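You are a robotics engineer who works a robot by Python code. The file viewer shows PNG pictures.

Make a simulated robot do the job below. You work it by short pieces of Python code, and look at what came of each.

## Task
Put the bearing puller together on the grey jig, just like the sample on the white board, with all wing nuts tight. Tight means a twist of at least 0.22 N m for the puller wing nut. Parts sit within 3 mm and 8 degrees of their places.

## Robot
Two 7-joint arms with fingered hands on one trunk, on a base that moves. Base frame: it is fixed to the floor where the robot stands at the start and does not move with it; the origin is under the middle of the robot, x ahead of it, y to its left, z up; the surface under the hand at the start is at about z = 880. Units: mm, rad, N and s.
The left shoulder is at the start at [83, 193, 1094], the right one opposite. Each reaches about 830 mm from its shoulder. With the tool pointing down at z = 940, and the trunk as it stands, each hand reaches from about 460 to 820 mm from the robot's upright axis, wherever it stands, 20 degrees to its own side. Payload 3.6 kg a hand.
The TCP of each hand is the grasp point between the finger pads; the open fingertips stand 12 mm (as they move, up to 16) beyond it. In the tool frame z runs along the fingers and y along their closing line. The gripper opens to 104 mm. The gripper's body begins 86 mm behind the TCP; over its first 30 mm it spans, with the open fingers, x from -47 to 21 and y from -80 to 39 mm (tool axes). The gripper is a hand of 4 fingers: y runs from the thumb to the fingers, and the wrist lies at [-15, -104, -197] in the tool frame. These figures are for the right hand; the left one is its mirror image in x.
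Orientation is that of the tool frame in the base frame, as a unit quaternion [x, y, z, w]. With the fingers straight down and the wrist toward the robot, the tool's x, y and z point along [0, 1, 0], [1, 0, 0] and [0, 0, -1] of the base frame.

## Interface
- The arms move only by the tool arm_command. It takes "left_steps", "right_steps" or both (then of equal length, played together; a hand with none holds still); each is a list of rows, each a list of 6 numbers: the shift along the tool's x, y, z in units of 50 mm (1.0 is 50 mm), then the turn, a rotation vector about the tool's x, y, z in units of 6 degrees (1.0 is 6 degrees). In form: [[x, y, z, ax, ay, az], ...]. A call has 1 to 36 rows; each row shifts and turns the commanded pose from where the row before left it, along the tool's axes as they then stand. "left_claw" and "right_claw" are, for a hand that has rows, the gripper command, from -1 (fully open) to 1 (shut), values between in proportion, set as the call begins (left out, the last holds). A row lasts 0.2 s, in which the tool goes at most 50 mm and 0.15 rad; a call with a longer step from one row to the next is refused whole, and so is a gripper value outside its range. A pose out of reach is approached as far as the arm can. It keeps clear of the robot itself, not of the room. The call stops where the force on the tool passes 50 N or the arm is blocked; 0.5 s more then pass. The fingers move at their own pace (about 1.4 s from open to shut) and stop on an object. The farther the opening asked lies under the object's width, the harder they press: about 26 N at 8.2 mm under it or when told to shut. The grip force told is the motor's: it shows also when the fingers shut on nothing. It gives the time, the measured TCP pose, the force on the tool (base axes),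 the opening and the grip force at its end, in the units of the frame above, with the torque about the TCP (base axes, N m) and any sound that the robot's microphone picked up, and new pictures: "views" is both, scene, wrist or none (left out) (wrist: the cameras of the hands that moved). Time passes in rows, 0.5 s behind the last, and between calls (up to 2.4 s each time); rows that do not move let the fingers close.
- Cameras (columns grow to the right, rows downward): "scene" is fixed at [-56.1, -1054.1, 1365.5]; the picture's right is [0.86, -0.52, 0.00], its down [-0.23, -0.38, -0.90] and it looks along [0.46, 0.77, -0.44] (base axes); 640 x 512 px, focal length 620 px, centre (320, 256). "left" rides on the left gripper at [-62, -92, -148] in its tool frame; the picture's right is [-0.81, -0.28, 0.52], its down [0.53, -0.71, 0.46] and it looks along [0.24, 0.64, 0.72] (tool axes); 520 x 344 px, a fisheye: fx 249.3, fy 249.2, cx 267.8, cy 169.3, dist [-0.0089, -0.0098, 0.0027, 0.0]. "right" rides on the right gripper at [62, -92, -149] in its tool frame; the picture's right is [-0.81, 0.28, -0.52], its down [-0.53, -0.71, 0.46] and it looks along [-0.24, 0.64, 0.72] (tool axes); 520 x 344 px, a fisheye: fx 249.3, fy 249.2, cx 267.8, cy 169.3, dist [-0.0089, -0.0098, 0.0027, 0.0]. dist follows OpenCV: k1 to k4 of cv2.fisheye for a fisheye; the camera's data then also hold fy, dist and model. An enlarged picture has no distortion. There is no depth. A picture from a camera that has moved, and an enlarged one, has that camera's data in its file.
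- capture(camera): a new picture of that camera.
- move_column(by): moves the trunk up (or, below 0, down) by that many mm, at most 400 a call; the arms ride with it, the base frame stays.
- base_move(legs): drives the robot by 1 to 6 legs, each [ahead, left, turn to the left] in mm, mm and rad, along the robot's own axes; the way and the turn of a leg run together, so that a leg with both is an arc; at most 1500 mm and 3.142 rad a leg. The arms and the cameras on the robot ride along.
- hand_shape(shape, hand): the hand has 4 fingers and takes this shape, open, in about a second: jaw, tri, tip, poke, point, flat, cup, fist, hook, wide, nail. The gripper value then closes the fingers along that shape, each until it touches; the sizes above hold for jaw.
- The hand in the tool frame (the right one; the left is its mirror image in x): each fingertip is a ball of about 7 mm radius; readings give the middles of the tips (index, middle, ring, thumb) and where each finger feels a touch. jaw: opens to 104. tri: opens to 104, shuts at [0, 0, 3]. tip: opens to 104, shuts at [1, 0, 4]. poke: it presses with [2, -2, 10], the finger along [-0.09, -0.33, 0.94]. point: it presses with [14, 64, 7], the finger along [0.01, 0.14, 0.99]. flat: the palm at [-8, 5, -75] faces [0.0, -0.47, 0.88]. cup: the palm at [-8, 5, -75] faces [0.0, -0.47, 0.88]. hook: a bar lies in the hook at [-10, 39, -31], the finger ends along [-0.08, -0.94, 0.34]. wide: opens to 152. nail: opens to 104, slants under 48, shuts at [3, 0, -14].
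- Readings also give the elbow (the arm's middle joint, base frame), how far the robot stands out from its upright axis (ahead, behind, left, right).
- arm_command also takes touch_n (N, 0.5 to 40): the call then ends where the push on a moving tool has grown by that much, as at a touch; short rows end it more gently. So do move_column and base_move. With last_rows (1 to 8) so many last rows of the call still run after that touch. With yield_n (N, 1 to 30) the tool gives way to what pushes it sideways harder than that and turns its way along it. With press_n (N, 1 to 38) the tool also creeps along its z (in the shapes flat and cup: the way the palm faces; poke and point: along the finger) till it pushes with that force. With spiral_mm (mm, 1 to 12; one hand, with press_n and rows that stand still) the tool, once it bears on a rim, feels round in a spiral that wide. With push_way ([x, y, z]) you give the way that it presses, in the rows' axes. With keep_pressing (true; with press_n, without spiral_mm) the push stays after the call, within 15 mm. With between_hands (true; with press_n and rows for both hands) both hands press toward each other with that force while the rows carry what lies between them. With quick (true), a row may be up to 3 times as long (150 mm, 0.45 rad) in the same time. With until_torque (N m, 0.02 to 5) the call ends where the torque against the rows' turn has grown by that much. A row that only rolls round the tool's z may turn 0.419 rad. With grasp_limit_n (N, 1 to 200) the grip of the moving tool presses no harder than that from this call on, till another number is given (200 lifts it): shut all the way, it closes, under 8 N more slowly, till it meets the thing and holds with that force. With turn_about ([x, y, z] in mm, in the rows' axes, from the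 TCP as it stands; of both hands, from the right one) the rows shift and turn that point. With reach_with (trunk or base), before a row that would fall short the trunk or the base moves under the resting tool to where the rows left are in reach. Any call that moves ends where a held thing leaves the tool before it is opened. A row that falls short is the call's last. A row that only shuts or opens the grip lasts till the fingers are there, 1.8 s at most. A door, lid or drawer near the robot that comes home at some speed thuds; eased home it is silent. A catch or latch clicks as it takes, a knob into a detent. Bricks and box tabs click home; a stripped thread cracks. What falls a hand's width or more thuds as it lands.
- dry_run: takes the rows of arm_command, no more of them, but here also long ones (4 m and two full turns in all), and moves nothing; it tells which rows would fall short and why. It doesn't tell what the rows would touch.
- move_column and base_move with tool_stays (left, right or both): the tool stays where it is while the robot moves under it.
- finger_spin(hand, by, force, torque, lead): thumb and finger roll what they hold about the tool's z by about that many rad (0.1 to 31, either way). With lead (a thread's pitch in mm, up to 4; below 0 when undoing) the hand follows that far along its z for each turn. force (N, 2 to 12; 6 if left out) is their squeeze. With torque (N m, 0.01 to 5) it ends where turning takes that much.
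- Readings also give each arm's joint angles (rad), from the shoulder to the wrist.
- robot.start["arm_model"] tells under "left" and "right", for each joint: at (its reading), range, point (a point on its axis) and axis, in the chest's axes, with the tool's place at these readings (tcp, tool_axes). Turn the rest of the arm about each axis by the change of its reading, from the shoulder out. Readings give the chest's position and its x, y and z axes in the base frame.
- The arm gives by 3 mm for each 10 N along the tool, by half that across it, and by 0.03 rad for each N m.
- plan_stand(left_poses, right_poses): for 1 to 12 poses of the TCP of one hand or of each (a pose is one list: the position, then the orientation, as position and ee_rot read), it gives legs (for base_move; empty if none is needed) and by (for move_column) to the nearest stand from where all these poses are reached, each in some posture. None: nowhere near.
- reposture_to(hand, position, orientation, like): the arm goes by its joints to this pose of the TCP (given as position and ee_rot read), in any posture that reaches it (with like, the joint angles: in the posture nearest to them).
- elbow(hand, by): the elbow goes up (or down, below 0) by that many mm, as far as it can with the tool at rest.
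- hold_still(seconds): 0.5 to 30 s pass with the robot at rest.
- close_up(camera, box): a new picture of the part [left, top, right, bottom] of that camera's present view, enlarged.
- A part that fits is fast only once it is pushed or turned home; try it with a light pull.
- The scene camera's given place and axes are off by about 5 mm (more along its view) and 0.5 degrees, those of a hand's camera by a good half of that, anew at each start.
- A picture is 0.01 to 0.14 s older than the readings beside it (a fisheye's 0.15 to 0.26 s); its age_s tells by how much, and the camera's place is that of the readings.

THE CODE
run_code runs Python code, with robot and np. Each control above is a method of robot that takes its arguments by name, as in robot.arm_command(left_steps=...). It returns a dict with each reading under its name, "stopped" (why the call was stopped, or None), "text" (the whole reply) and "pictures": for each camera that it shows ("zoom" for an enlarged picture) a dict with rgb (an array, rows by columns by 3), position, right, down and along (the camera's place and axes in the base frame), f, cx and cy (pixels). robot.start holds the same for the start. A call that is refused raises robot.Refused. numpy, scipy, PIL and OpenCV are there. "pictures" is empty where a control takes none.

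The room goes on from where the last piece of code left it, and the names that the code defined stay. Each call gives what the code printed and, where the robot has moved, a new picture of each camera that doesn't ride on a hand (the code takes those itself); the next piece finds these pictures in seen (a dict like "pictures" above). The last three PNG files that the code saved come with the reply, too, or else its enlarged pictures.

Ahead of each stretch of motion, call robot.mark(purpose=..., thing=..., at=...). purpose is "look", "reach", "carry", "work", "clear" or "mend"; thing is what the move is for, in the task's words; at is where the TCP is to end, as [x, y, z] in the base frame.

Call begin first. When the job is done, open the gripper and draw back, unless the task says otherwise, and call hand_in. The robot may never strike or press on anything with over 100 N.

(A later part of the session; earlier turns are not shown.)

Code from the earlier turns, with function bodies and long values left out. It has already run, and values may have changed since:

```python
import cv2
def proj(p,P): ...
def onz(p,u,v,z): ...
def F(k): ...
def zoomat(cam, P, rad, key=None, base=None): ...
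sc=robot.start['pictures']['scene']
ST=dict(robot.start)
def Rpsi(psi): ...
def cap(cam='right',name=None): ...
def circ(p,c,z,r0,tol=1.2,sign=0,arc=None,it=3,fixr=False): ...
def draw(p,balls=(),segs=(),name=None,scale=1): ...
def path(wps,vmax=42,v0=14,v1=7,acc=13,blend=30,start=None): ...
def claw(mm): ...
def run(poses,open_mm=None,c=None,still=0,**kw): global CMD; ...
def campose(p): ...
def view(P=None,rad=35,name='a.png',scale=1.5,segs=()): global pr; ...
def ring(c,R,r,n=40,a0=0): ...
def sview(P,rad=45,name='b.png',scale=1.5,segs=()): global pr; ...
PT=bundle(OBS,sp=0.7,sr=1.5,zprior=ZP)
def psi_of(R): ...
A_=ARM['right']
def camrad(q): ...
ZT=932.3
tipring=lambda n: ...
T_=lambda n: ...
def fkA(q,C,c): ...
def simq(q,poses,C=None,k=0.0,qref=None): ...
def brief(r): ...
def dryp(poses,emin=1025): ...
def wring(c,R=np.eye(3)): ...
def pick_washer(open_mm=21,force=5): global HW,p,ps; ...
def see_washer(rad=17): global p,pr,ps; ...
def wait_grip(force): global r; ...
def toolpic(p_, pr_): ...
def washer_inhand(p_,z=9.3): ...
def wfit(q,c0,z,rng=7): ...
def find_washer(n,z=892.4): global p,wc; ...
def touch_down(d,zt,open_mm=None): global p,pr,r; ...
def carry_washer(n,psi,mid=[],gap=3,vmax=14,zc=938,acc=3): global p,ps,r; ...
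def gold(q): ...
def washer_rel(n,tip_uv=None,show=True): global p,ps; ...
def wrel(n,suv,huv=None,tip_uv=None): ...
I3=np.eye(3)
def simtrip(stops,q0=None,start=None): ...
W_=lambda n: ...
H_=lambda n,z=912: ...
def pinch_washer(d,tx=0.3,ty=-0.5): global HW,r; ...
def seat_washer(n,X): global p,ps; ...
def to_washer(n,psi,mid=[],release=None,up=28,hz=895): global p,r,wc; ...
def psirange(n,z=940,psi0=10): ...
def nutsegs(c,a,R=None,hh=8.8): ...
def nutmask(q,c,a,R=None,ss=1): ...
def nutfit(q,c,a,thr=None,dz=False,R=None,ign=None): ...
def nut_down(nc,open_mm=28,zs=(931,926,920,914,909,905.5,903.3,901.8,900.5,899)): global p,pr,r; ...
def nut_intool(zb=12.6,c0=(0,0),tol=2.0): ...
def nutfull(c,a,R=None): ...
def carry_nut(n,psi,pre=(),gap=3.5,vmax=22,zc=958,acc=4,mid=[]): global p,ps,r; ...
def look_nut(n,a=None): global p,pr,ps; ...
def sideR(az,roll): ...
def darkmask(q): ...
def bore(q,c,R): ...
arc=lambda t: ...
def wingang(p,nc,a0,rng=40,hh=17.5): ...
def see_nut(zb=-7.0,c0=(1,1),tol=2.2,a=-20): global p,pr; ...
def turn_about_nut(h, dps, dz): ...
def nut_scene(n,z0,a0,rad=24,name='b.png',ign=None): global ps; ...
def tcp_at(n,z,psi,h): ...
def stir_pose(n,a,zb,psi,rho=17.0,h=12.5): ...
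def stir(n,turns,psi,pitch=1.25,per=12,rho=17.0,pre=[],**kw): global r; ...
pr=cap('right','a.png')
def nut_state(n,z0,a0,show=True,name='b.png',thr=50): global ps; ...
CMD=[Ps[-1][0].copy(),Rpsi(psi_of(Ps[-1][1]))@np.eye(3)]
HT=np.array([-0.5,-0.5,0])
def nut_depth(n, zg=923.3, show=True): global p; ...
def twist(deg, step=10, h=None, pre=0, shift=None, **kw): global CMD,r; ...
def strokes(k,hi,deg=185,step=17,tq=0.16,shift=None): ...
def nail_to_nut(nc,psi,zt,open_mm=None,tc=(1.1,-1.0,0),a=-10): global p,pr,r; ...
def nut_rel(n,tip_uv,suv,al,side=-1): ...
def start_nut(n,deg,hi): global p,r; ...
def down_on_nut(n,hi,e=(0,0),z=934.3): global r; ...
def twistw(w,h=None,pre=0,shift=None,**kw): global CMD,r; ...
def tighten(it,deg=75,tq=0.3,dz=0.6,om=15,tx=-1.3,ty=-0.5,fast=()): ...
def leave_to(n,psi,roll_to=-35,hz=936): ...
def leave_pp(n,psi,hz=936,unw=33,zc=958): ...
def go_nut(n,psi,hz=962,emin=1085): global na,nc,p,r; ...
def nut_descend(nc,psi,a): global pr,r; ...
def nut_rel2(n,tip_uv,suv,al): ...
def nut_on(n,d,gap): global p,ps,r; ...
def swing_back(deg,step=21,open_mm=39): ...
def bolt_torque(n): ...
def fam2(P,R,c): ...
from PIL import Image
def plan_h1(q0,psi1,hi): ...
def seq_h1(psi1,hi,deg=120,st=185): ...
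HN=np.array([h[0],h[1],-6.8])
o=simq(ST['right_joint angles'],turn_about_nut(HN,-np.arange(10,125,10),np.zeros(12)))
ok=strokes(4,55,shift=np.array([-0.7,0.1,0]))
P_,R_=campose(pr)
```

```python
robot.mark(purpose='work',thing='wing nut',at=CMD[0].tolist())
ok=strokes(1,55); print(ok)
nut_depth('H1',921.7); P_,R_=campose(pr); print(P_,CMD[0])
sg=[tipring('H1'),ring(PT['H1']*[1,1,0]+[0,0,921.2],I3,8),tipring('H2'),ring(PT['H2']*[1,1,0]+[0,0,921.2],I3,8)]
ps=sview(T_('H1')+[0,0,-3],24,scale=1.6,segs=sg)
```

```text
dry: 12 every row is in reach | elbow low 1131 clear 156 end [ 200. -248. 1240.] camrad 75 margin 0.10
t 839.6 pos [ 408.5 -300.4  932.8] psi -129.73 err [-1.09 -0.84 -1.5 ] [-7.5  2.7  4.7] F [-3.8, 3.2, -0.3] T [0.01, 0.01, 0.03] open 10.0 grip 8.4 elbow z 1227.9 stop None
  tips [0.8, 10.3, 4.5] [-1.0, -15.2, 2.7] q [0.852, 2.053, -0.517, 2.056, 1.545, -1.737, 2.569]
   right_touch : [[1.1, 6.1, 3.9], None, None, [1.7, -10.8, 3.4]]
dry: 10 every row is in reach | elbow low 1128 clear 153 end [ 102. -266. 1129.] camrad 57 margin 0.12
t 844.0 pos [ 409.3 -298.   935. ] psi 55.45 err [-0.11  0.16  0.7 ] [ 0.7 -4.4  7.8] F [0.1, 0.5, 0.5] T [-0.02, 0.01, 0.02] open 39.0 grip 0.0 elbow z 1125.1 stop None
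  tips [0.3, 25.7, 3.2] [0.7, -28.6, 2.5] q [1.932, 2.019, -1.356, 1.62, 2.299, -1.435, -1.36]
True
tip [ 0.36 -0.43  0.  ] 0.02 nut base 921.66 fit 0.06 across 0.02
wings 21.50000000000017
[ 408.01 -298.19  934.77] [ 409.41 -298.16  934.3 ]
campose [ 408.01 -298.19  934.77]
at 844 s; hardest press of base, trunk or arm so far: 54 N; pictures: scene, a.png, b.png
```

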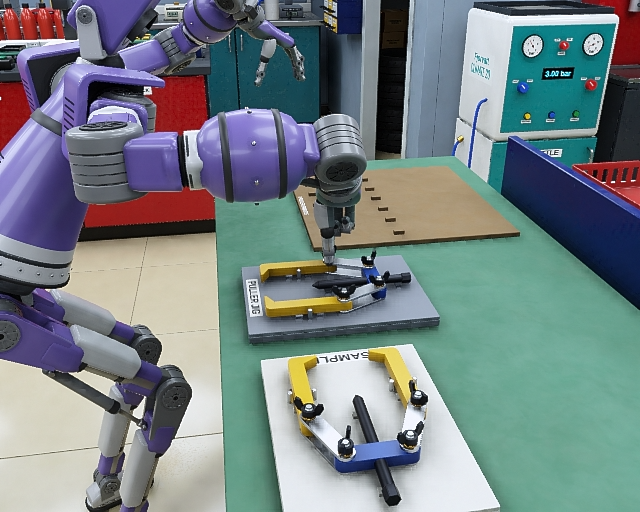

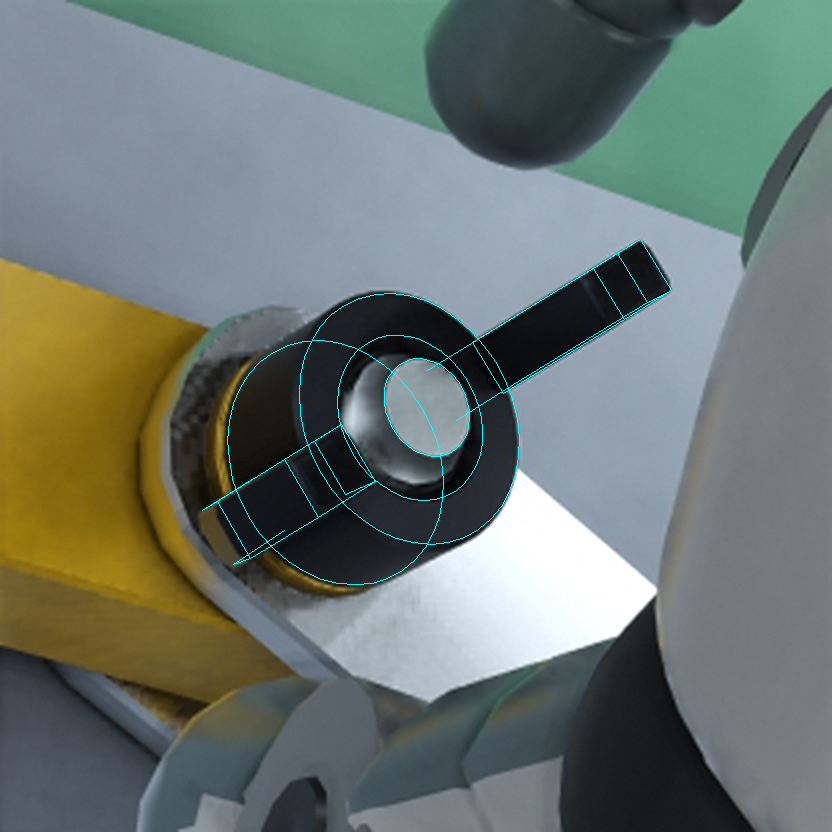

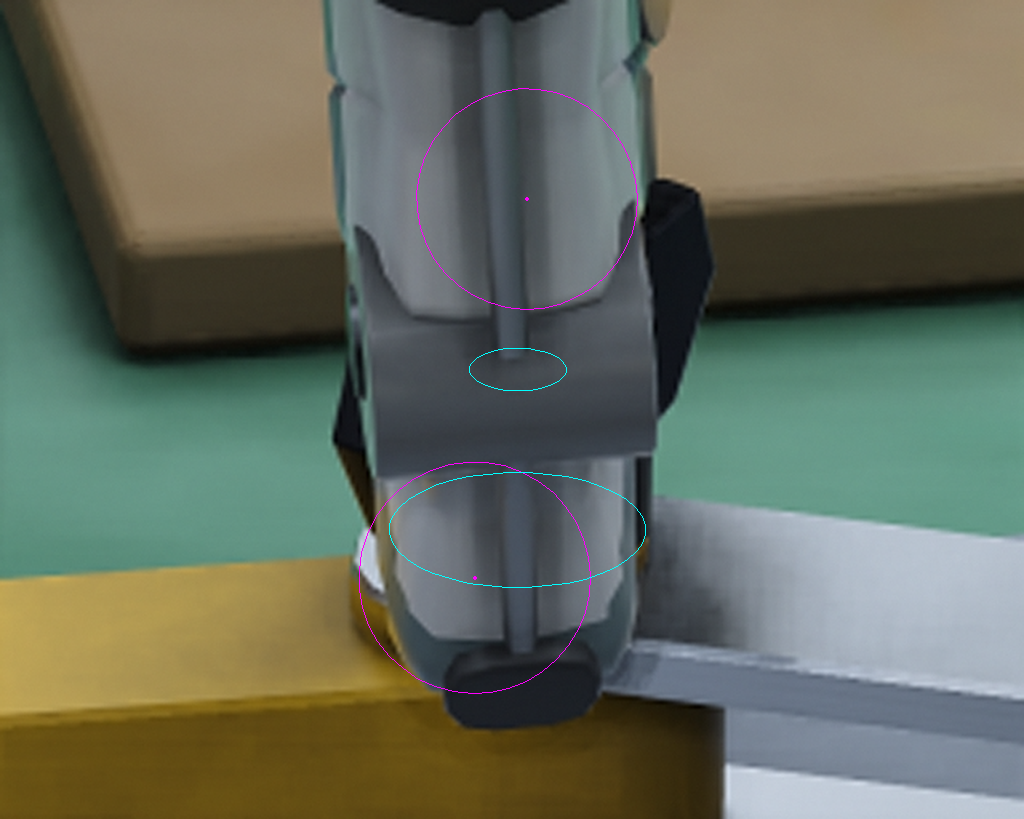

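```python
sh=np.array([-0.5,0.4,0]); robot.mark(purpose='work',thing='wing nut',at=(CMD[0]+sh).tolist())
ok=twistw([8]+[16]*7+[12,10,8]+[6]*8,pre=2,shift=sh,right_claw=claw(12.5),grasp_limit_n=20,until_torque=0.3); print(ok); bolt_torque('H1')
p=view(P=T_('H1'),rad=22,scale=1.6); wa=wingang(p,PT['H1']*[1,1,0]+[0,0,921.2],psi_of(CMD[1])-29,rng=40)%180; print(wa)
draw(p,(),nutsegs(PT['H1']*[1,1,0]+[0,0,921.2],wa)+[tipring('H1')],name='a.png',scale=1.6)
nut_state('H1',921.3,wa)
```

```text
dry: 19 every row is in reach | elbow low 1127 clear 152 end [ 208. -258. 1215.] camrad 84 margin 0.11
t 849.3 pos [ 407.5 -302.1  937.1] psi -142.72 err [-1.43 -2.94  2.8 ] [-6.3  0.9  4.9] F [-1.8, -5.3, 4.5] T [-0.09, -0.06, 0.13] open 13.3 grip 2.9 elbow z 1252.8 stop None
  tips [1.5, 5.2, 1.4] [-3.6, -9.2, 0.6] q [0.674, 2.131, -0.436, 1.951, 1.726, -1.691, 2.698]
   right_touch : [[-1.7, 3.9, 7.3], None, None, [-0.9, -13.4, 0.8]]
True
torque about the bolt 0.128
10.00000000000017
H1 side 0.10 base z 921.25 wings 20.4
at 849 s; hardest press of base, trunk or arm so far: 54 N; pictures: scene, a.png, b.png
```

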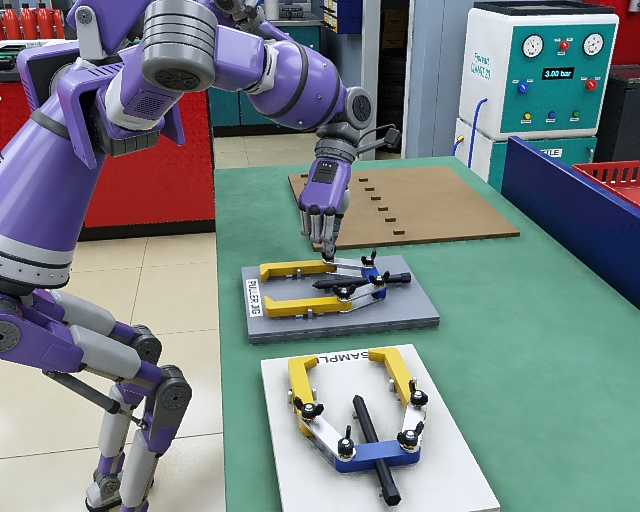

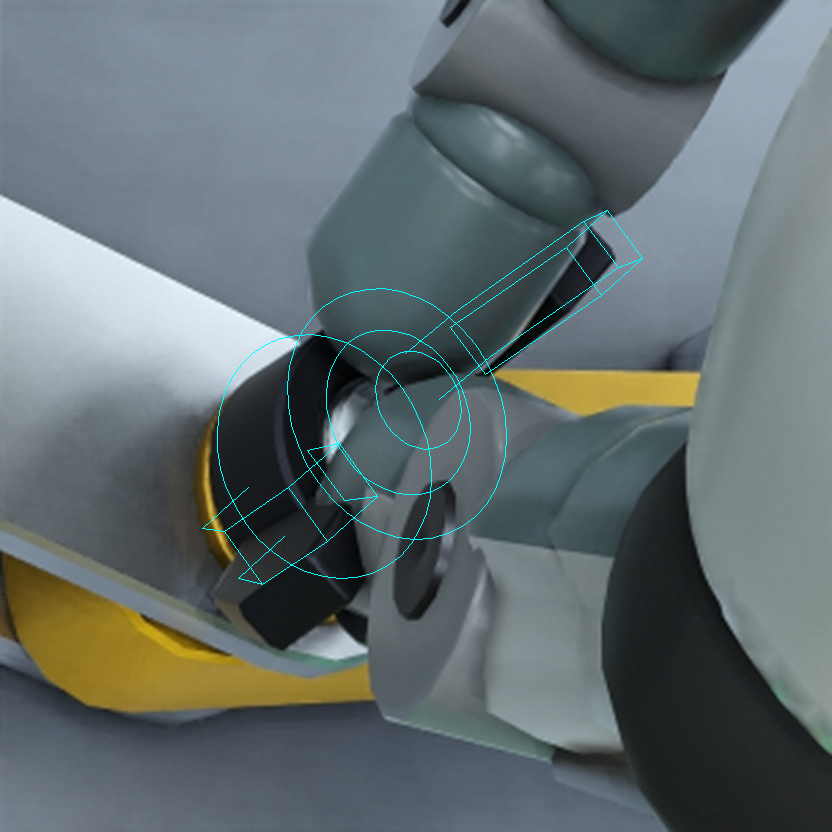

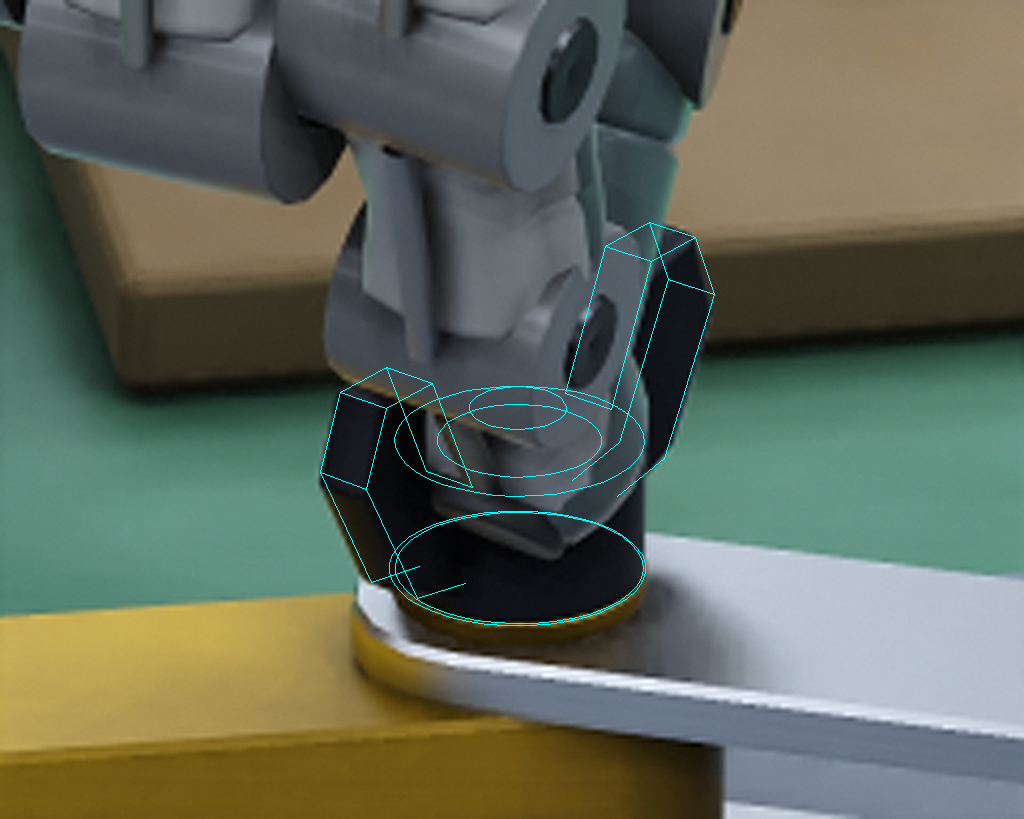

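```python
w=np.array([6,14]+[21]*7+[18,10],float); print(psi_of(CMD[1])+w.sum())
robot.mark(purpose='work',thing='wing nut',at=CMD[0].tolist())
ok=twistw(-w,right_claw=claw(39)); print(ok)
nut_depth('H1',921.2); P_,R_=campose(pr); print(P_,CMD[0])
uv=proj(p,T_('H1')); im=p['rgb'].astype(np.float32); b=cv2.GaussianBlur(im.mean(2),(0,0),1); Y,X_=np.mgrid[0:b.shape[0],0:b.shape[1]]; s=p['f']/np.linalg.norm(T_('H1')-p['position']); m=((X_-uv[0])**2+(Y-uv[1])**2<(5.0*s)**2)&(b>95)
ct,e=circ(p,onz(p,X_[m].mean(),Y[m].mean(),ZT),ZT,3.0,tol=0.8,fixr=True,sign=-1); it=R_.T@(ct[:3]-P_); print('tip in tool',it,e)
```

```text
52.00000000000017
dry: 11 every row is in reach | elbow low 1133 clear 158 end [  95. -265. 1134.] camrad 60 margin 0.09
t 852.7 pos [ 409.2 -298.4  934. ] psi 52.55 err [ 0.25 -0.64 -0.3 ] [0.  0.  9.6] F [-0.3, 0.4, -1.2] T [-0.01, 0.03, -0.04] open 39.0 grip 0.1 elbow z 1126.3 stop None
  tips [0.3, 26.9, 3.7] [0.6, -28.5, 3.0] q [1.929, 2.039, -1.356, 1.644, 2.292, -1.4, -1.316]
True
tip [-0.72  1.29  0.  ] 0.21 nut base 923.33 fit 0.16 across 0.08
wings 16.500000000000185
[ 408.75 -297.49  934.39] [ 408.95 -297.76  934.3 ]
tip in tool [ 1.04 -0.57  2.09] 0.20504317741029832
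at 853 s; hardest press of base, trunk or arm so far: 54 N; pictures: scene, a.png
```

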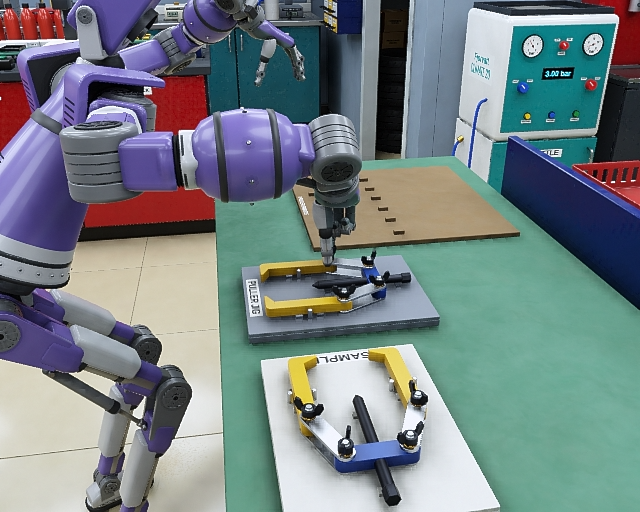

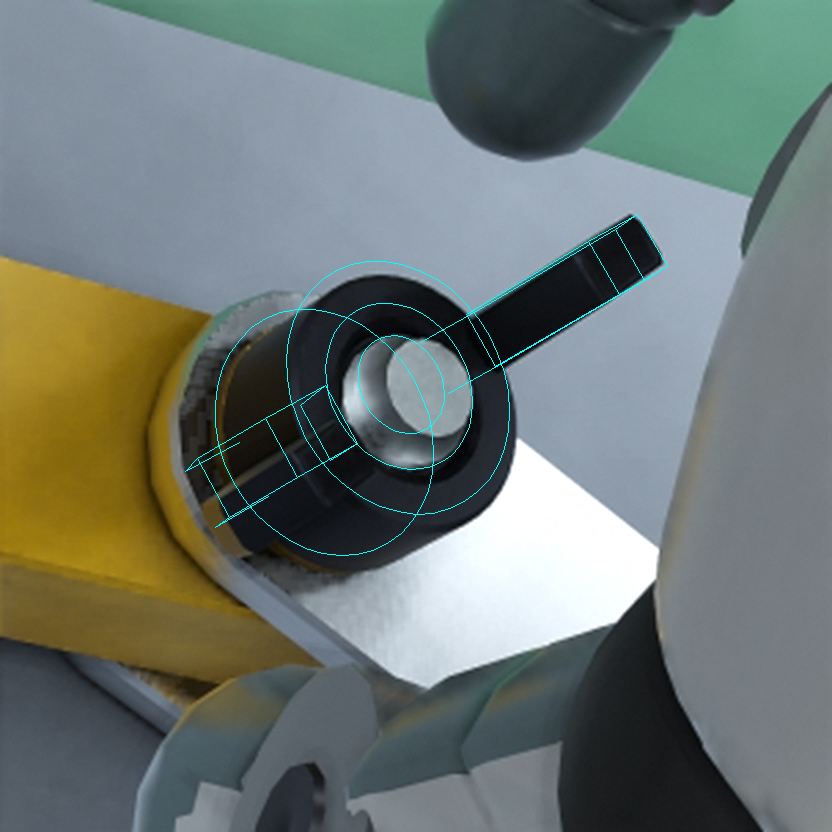

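```python
c0=onz(p,(430+.5)/1.6-.5,(388+.5)/1.6-.5,ZT); ct,e=circ(p,c0,ZT,3.0,tol=0.4,fixr=True,sign=-1); it=R_.T@(ct[:3]-P_); print('tip in tool',it,e,ct[:3]-T_('H1'))
wa=wingang(p,np.array([ct[0],ct[1],921.2]),20,rng=30)%180; print(wa)
draw(p,(),nutsegs([ct[0],ct[1],921.2],wa)+[ring(ct[:3],I3,3)],name='a.png',scale=1.6)
ps=sview(T_('H1')+[0,0,-3],24,scale=1.6,segs=[tipring('H1')])
```

```text
tip in tool [-0.72  0.25  2.09] 0.020878828594768528 [1.18 0.88 0.  ]
21.0
campose [ 408.75 -297.49  934.39]
at 853 s; hardest press of base, trunk or arm so far: 54 N; pictures: a.png, b.png
```

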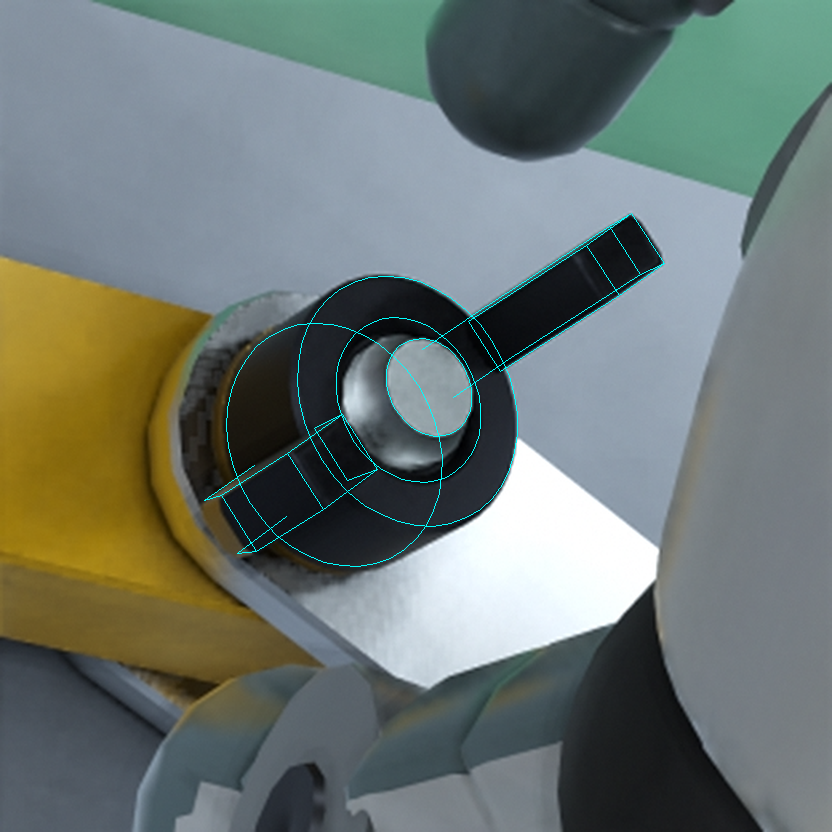

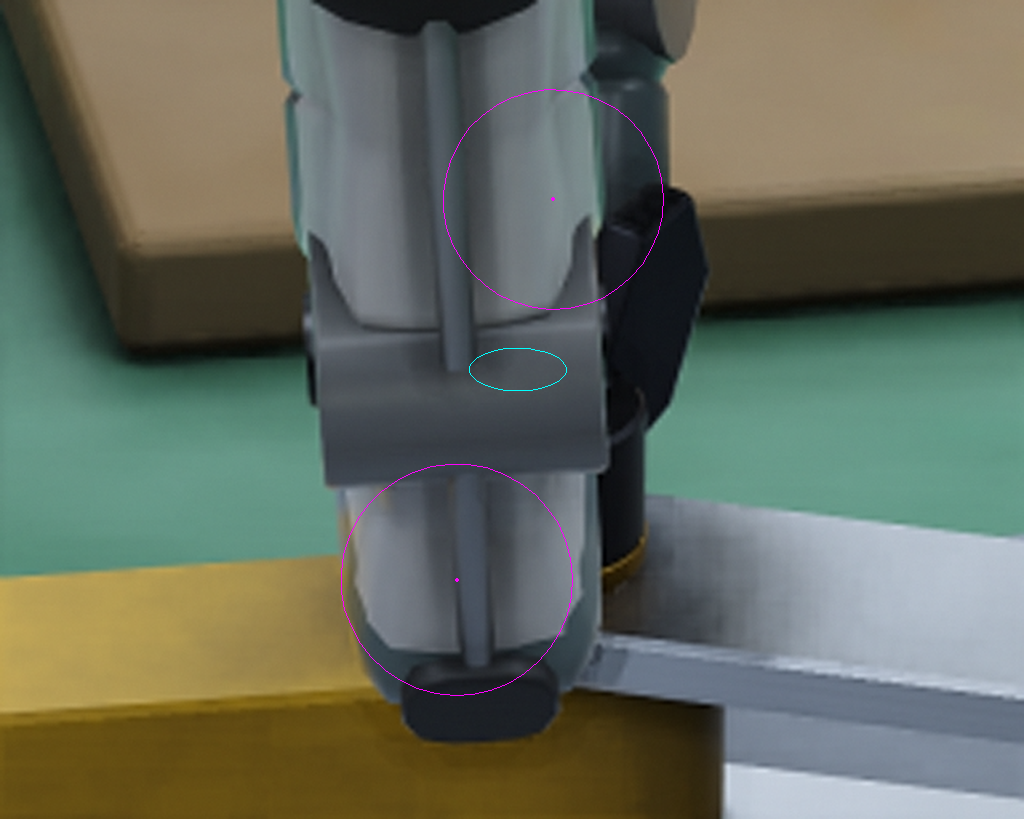

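```python
ok=tighten(it,deg=75,tq=0.34,dz=-0.4,om=16,tx=-0.8); print(ok); bolt_torque('H1')
p=view(P=T_('H1'),rad=22,scale=1.6); nut_state('H1',921.2,psi_of(CMD[1])-26)
```

```text
shift [ 0.4   0.64 -0.4 ]
dry: 25 every row is in reach | elbow low 1126 clear 151 end [  54. -201. 1250.] camrad 78 margin 0.14
t 861.8 pos [ 411.4 -295.7  933.5] psi -21.60 err [ 0.96  1.76 -0.4 ] [-2.8  0.6 24.4] F [0.2, 1.6, 0.2] T [0.03, -0.03, 0.33] open 15.9 grip 0.2 elbow z 1246.7 stop stopped in row 27 (right hand): the torque grew by the amount asked; the commanded pose is now the measured one
  tips [2.5, 13.2, 2.8] [-8.7, -17.0, 2.2] q [1.401, 2.424, -1.216, 2.208, 1.655, -0.499, 0.41]
   right_touch : [[-3.0, 13.2, 2.3], None, None, [-4.5, -17.8, -1.2]]
reinit [ 411.4 -295.7  933.5] [ 410.66 -294.3   934.22] -21.575819542093605 [-0.  0. -1.]
False
torque about the bolt 0.334
H1 side 0.67 base z 921.16 wings -15.9
at 862 s; hardest press of base, trunk or arm so far: 54 N; pictures: scene, a.png, b.png
```

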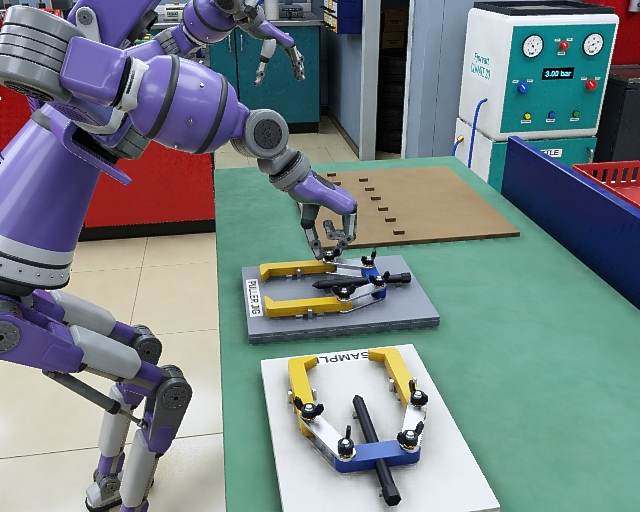

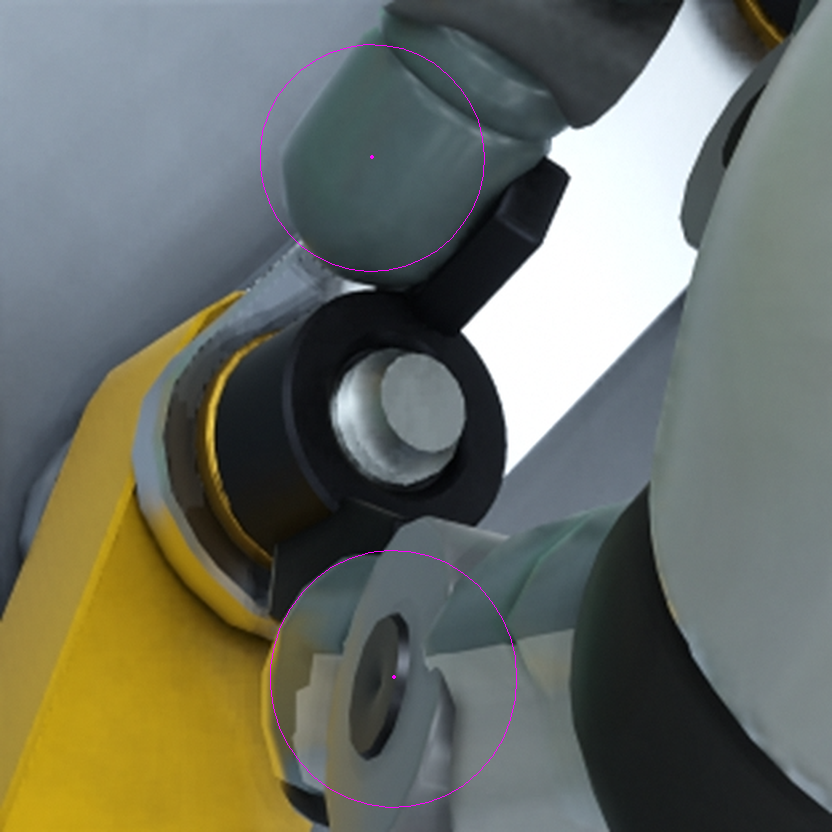

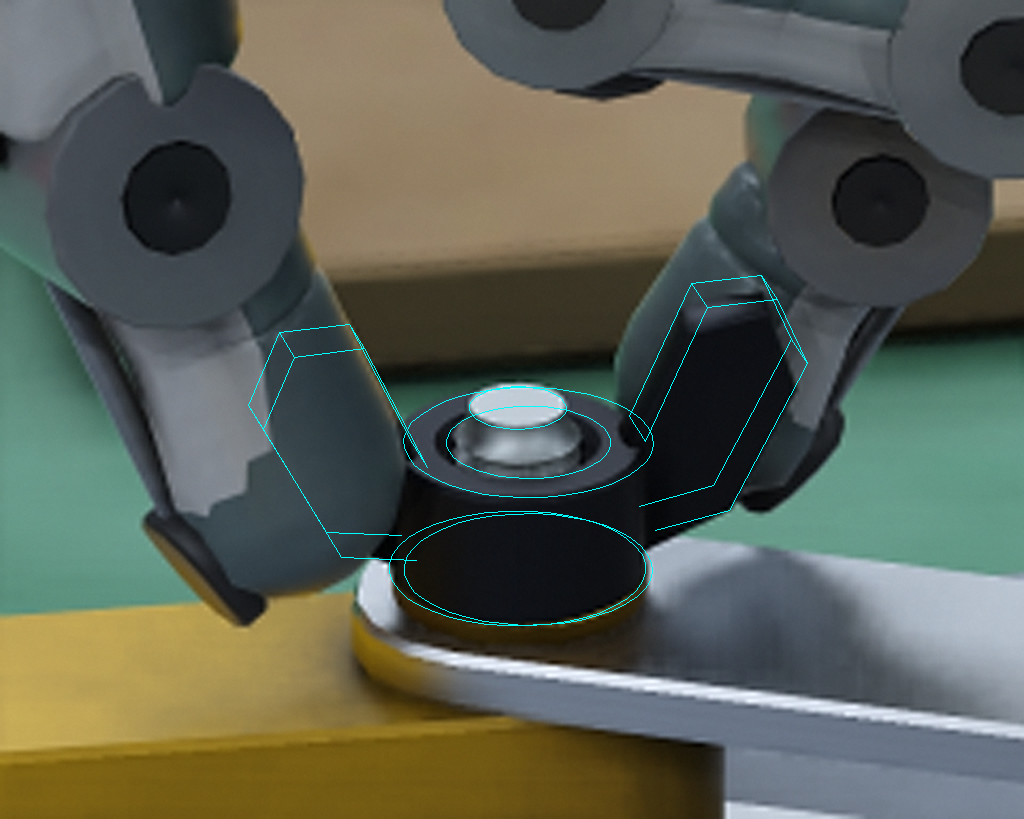

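```python
p0=CMD[0].copy(); ps0=psi_of(CMD[1])
pp=[(p0+[0,0,z],Rpsi(ps0+a)) for z,a in ((0,7),(0.5,15),(4,22),(13,28),(27,33))]
Gf=np.array([385,-345,1075.]); pp2=path([(pp[-1][0]+[-3,-5,45],ps0+36),(Gf,15)],vmax=26,v0=18,v1=6,acc=7,start=pp[-1])
if dryp(pp+pp2,emin=1040):
    robot.mark(purpose='clear',thing='wing nut',at=Gf.tolist()); r=run(pp,open_mm=41)
    if not r['stopped']: r=run(pp2,c=-1)
for n,a in (('H1',-30),('H2',14),('H3',-8),('H4',-26)): nut_state(n,921.2,a,show=False)
pr=cap('right'); Image.fromarray(pr['rgb']).resize((1040,688),Image.LANCZOS).save('a.png')
ps=zoomat('scene',np.array([390,-350,915.]),150,base=sc); draw(ps,(),[tipring(n) for n in ('H1','H2','H3','H4')],name='b.png',scale=1.9)
```

```text
dry: 12 every row is in reach | elbow low 1168 clear 193 end [  58. -236. 1182.] camrad 73 margin 0.17
t 863.3 pos [ 411.5 -295.7  961.5] psi 11.03 err [ 0.47 -0.7   0.64] [-1.3 -1.5 -6.8] F [-0.4, -0.1, 0.6] T [-0.02, 0.01, -0.03] open 41.3 grip 0.0 elbow z 1167.1 stop None
  tips [0.6, 28.1, 3.7] [0.3, -29.0, 2.7] q [1.765, 2.286, -1.243, 1.958, 2.145, -0.935, -0.571]
t 865.2 pos [ 385.3 -345.4 1074.8] psi 14.38 err [ 0.3 -0.4 -0.2] [ -2.4  -3.2 -10.8] F [-0.3, 0.1, 0.1] T [-0.03, 0.01, 0.05] open 95.8 grip 0.1 elbow z 1182.0 stop None
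  tips [0.6, 54.8, 4.8] [0.3, -58.8, 0.9] q [1.714, 2.236, -0.916, 1.595, 2.276, -1.361, -0.712]
H1 side 0.07 base z 921.05 wings -20.6
H2 side 0.04 base z 920.94 wings 17.0
H3 side 0.16 base z 920.50 wings -5.2
H4 side -0.08 base z 921.27 wings -24.7
at 868 s; hardest press of base, trunk or arm so far: 54 N; pictures: scene, a.png, b.png
```

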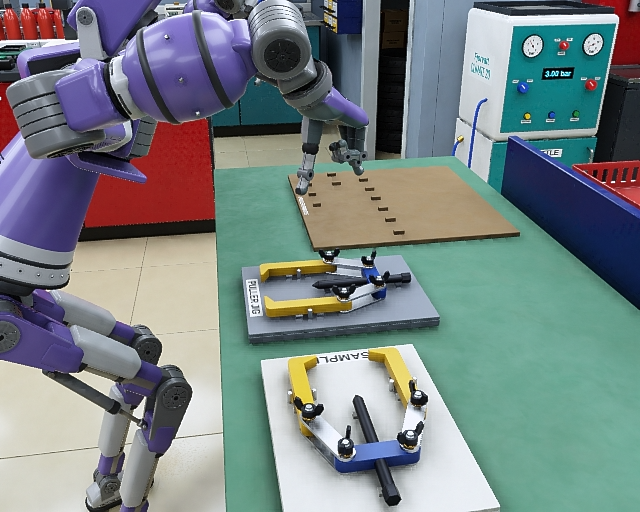

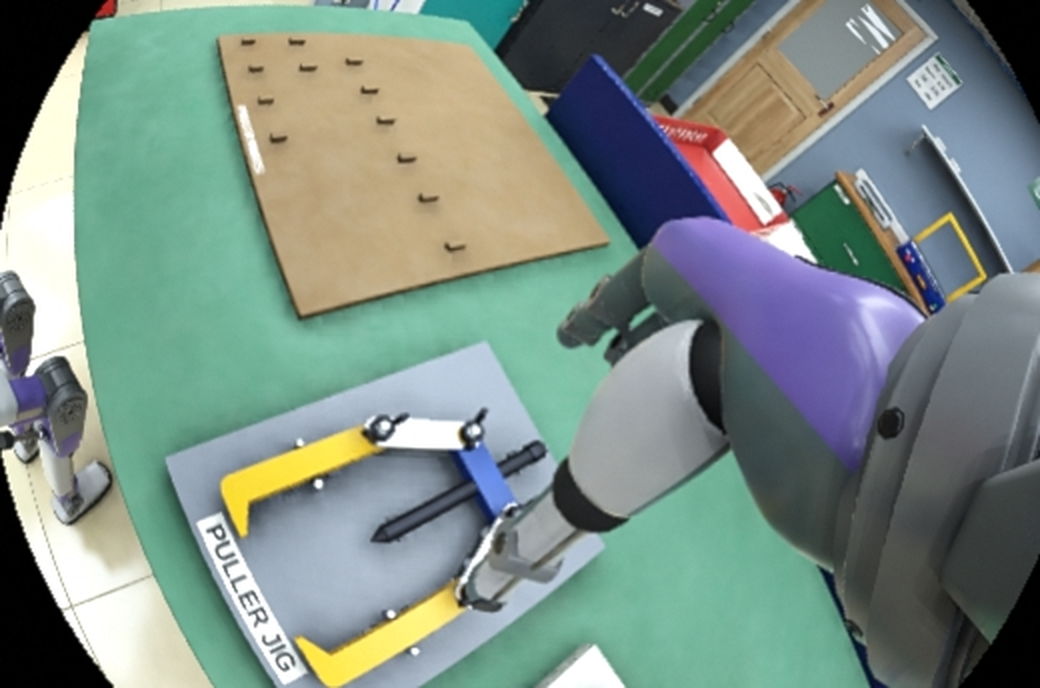

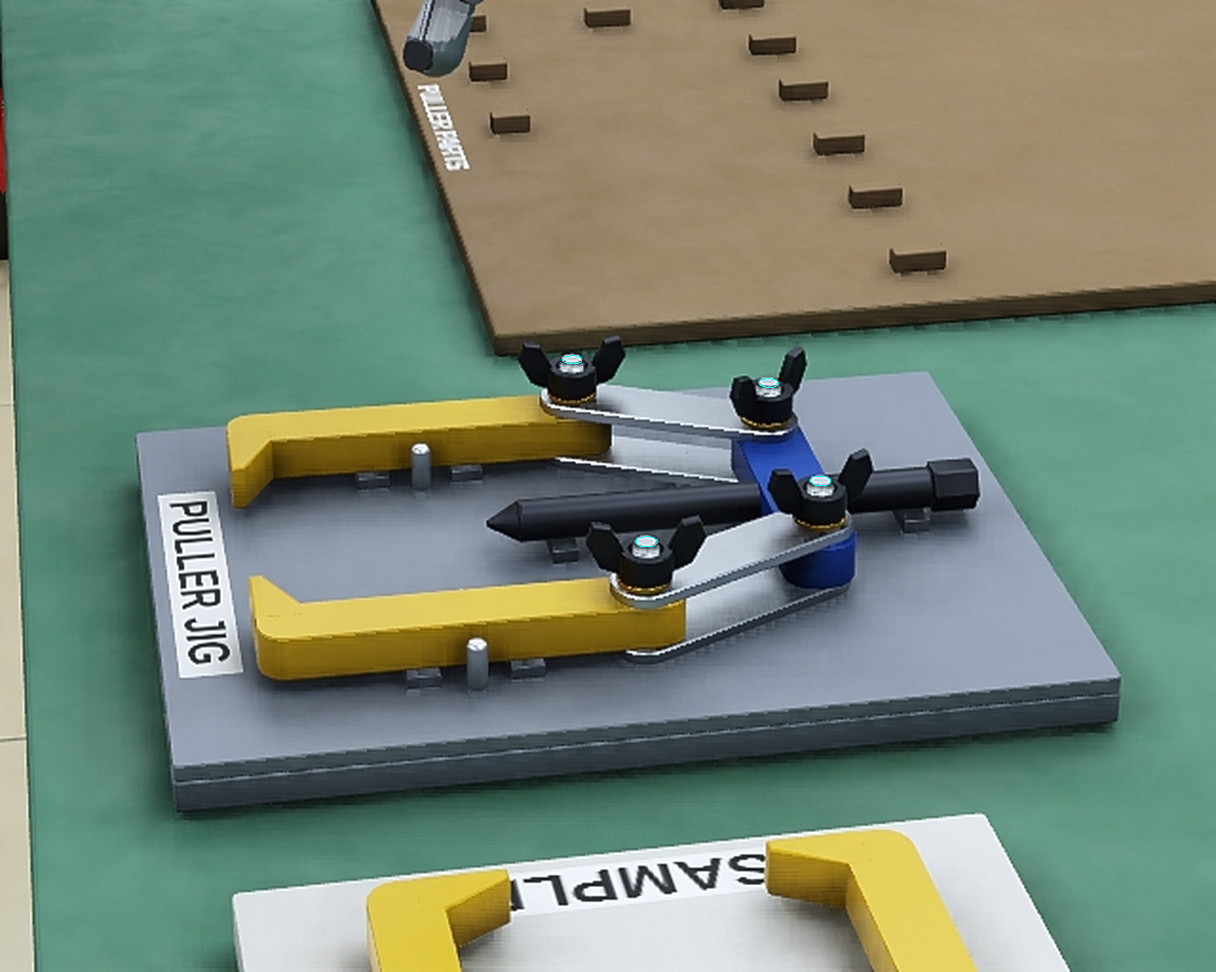

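```python
tiles=[]
for n in ('H1','H2','H3','H4'):
    q=zoomat('scene',PT[n]*[1,1,0]+[0,0,920],28,base=sc); tiles.append(np.array(Image.fromarray((np.clip(q['rgb']/230,0,1)**0.75*255).astype(np.uint8)).resize((480,384),Image.LANCZOS)))
    q2=zoomat('scene',T_(n),12,base=sc); c,e=circ(q2,T_(n),ZT,3.0,tol=0.7,fixr=True,sign=-1); print(n,'tip moved',(c[:3]-T_(n)).round(2),round(e,2))
Image.fromarray(np.vstack([np.hstack(tiles[:2]),np.hstack(tiles[2:])])).save('a.png')
z=robot.close_up(camera='scene',box=[262,335,462,512])['pictures']['zoom']; Image.fromarray(z['rgb']).resize((int(z['rgb'].shape[1]*1.8),int(z['rgb'].shape[0]*1.8)),Image.LANCZOS).save('b.png')
q=zoomat('right',np.array([385,-335,915.]),125,base=pr); draw(q,(),[tipring(n) for n in ('H1','H2','H3','H4')],name='c.png',scale=1.8)
for n,a in (('H1',-25),('H2',14)):
    q=zoomat('right',T_(n),24,base=pr); print(n,nutfit(q,PT[n]*[1,1,0]+[0,0,921.2],a))
```

```text
H1 tip moved [0.18 0.42 0.  ] 0.04
H2 tip moved [0.22 0.32 0.  ] 0.05
H3 tip moved [-0.    0.01  0.  ] 0.03
H4 tip moved [-0.12 -0.02  0.  ] 0.02
H1 (array([ 410.07, -299.24,  921.2 ]), np.float64(-21.53390175176701))
H2 (array([ 454.26, -345.69,  921.2 ]), np.float64(16.074094106743317))
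at 873 s; hardest press of base, trunk or arm so far: 54 N; pictures: a.png, b.png, c.png
```

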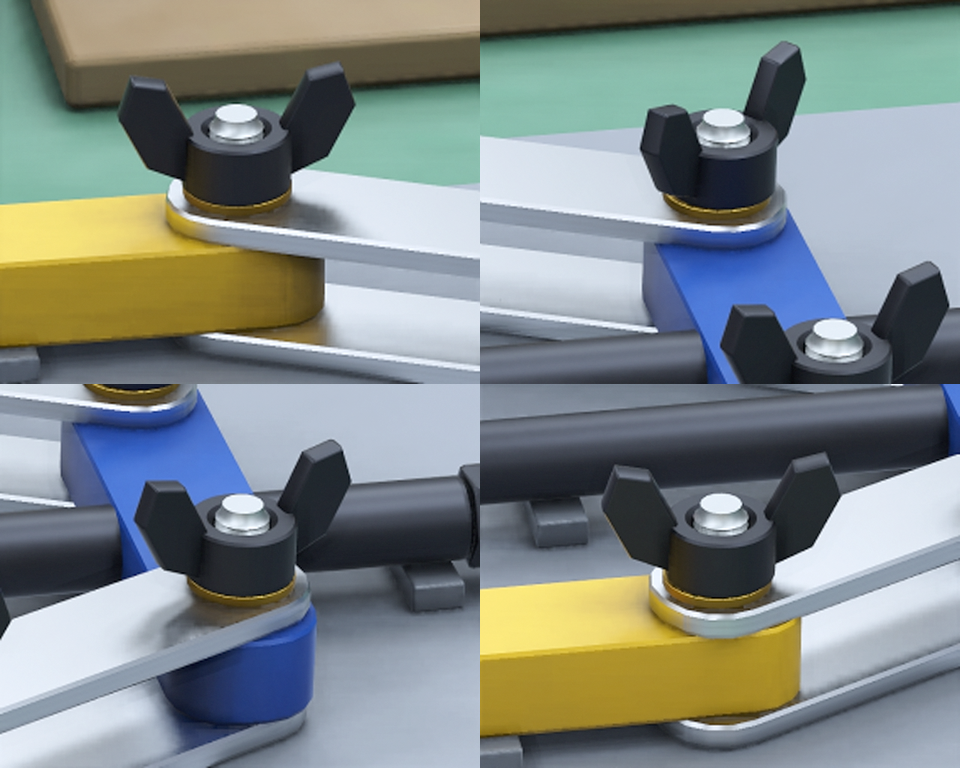

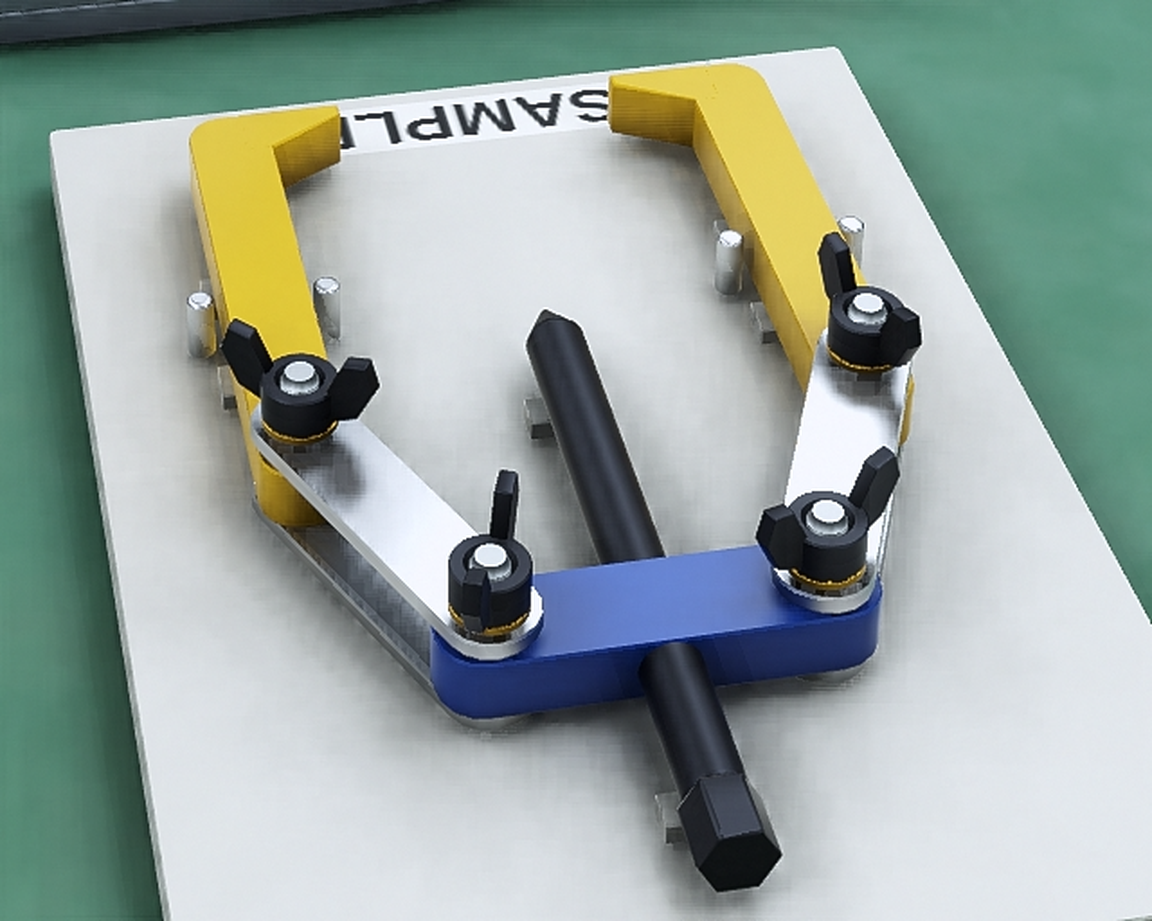

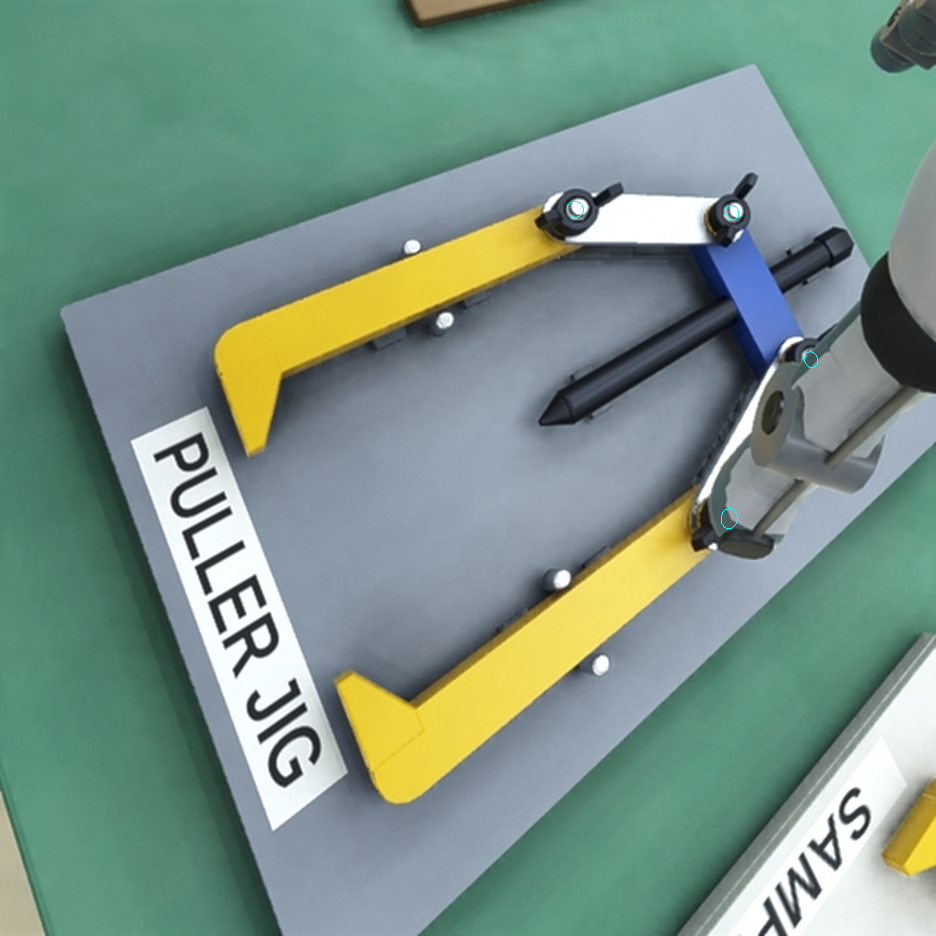

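```python
print({k:PT[k].round(1) for k in ('P1','P2','P3','P4','H1','H4')})
pins=[PT[k][:2] for k in ('P1','P2','P3','P4')]
for hn,nm in (('H1','a.png'),('H4','b.png')):
    H=PT[hn][:2]; best=None
    prs=[(pins[i]+pins[j])/2 for i in range(4) for j in range(i) if np.linalg.norm(pins[i]-pins[j])<45]
    M=min(prs,key=lambda m:np.linalg.norm(m-H)); u=(M-H)/np.linalg.norm(M-H); v=np.array([-u[1],u[0]]); print(hn,'axis',np.degrees(np.arctan2(u[1],u[0])).round(2),'pins at',np.linalg.norm(M-H).round(1))
    for cam,base in (('scene',sc),('right',pr)):
        q=zoomat(cam,np.append(H+u*60,917.6),75,base=base); im=q['rgb'].astype(np.float32); out=[]
        for s_ in (25,40,75,90):
            ts=np.arange(-14,14.01,0.05); uv=np.array([proj(q,np.append(H+u*s_+v*t,917.6)) for t in ts]).astype(np.float32)
            col=cv2.remap(cv2.GaussianBlur(im,(0,0),0.8),uv[None,:,0],uv[None,:,1],cv2.INTER_LINEAR)[0]; y=col[:,0]+col[:,1]-1.2*col[:,2]; top=y>0.5*(np.median(y[(abs(ts)<3)])+np.median(y[abs(ts)<3])*0.72)
            i0=np.argmin(abs(ts)); a=i0; b=i0
            while a>0 and top[a-1]: a-=1
            while b<len(ts)-1 and top[b+1]: b+=1
            out.append((s_,round(ts[a],1),round(ts[b],1),round((ts[a]+ts[b])/2,1)))
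        print('  ',cam,[tuple(float(t) for t in o_) for o_ in out])
        if cam=='scene': draw(q,(),[[np.append(H+u*s_+v*t,917.6) for s_ in (0,125)] for t in (-8,0,8)],name=nm,scale=1.6)
```

```text
{'P1': array([ 365.8, -267. ,  912. ]), 'P2': array([ 355.6, -293.1,  912. ]), 'P3': array([ 321.9, -378.5,  912. ]), 'P4': array([ 311.8, -404.6,  912. ]), 'H1': array([ 408.3, -298.6,  897.6]), 'H4': array([ 364.5, -410.4,  897.6])}
H1 axis 158.72 pins at 51.1
   scene [(25.0, -5.5, 12.7, 3.6), (40.0, -5.9, 12.4, 3.2), (75.0, -6.7, 11.8, 2.5), (90.0, -7.0, 11.7, 2.4)]
   right [(25.0, -9.1, 8.6, -0.2), (40.0, -9.4, 8.4, -0.5), (75.0, -10.2, 7.7, -1.3), (90.0, -10.5, 7.3, -1.6)]
H4 axis 158.46 pins at 51.3
   scene [(25.0, -6.2, 12.9, 3.3), (40.0, -6.2, 12.5, 3.1), (75.0, -6.2, 12.8, 3.3), (90.0, -6.3, 12.7, 3.2)]
   right [(25.0, -10.5, 7.5, -1.5), (40.0, -10.5, 7.5, -1.5), (75.0, -10.5, 7.5, -1.5), (90.0, -10.6, 7.4, -1.6)]
at 878 s; hardest press of base, trunk or arm so far: 54 N; pictures: a.png, b.png
```

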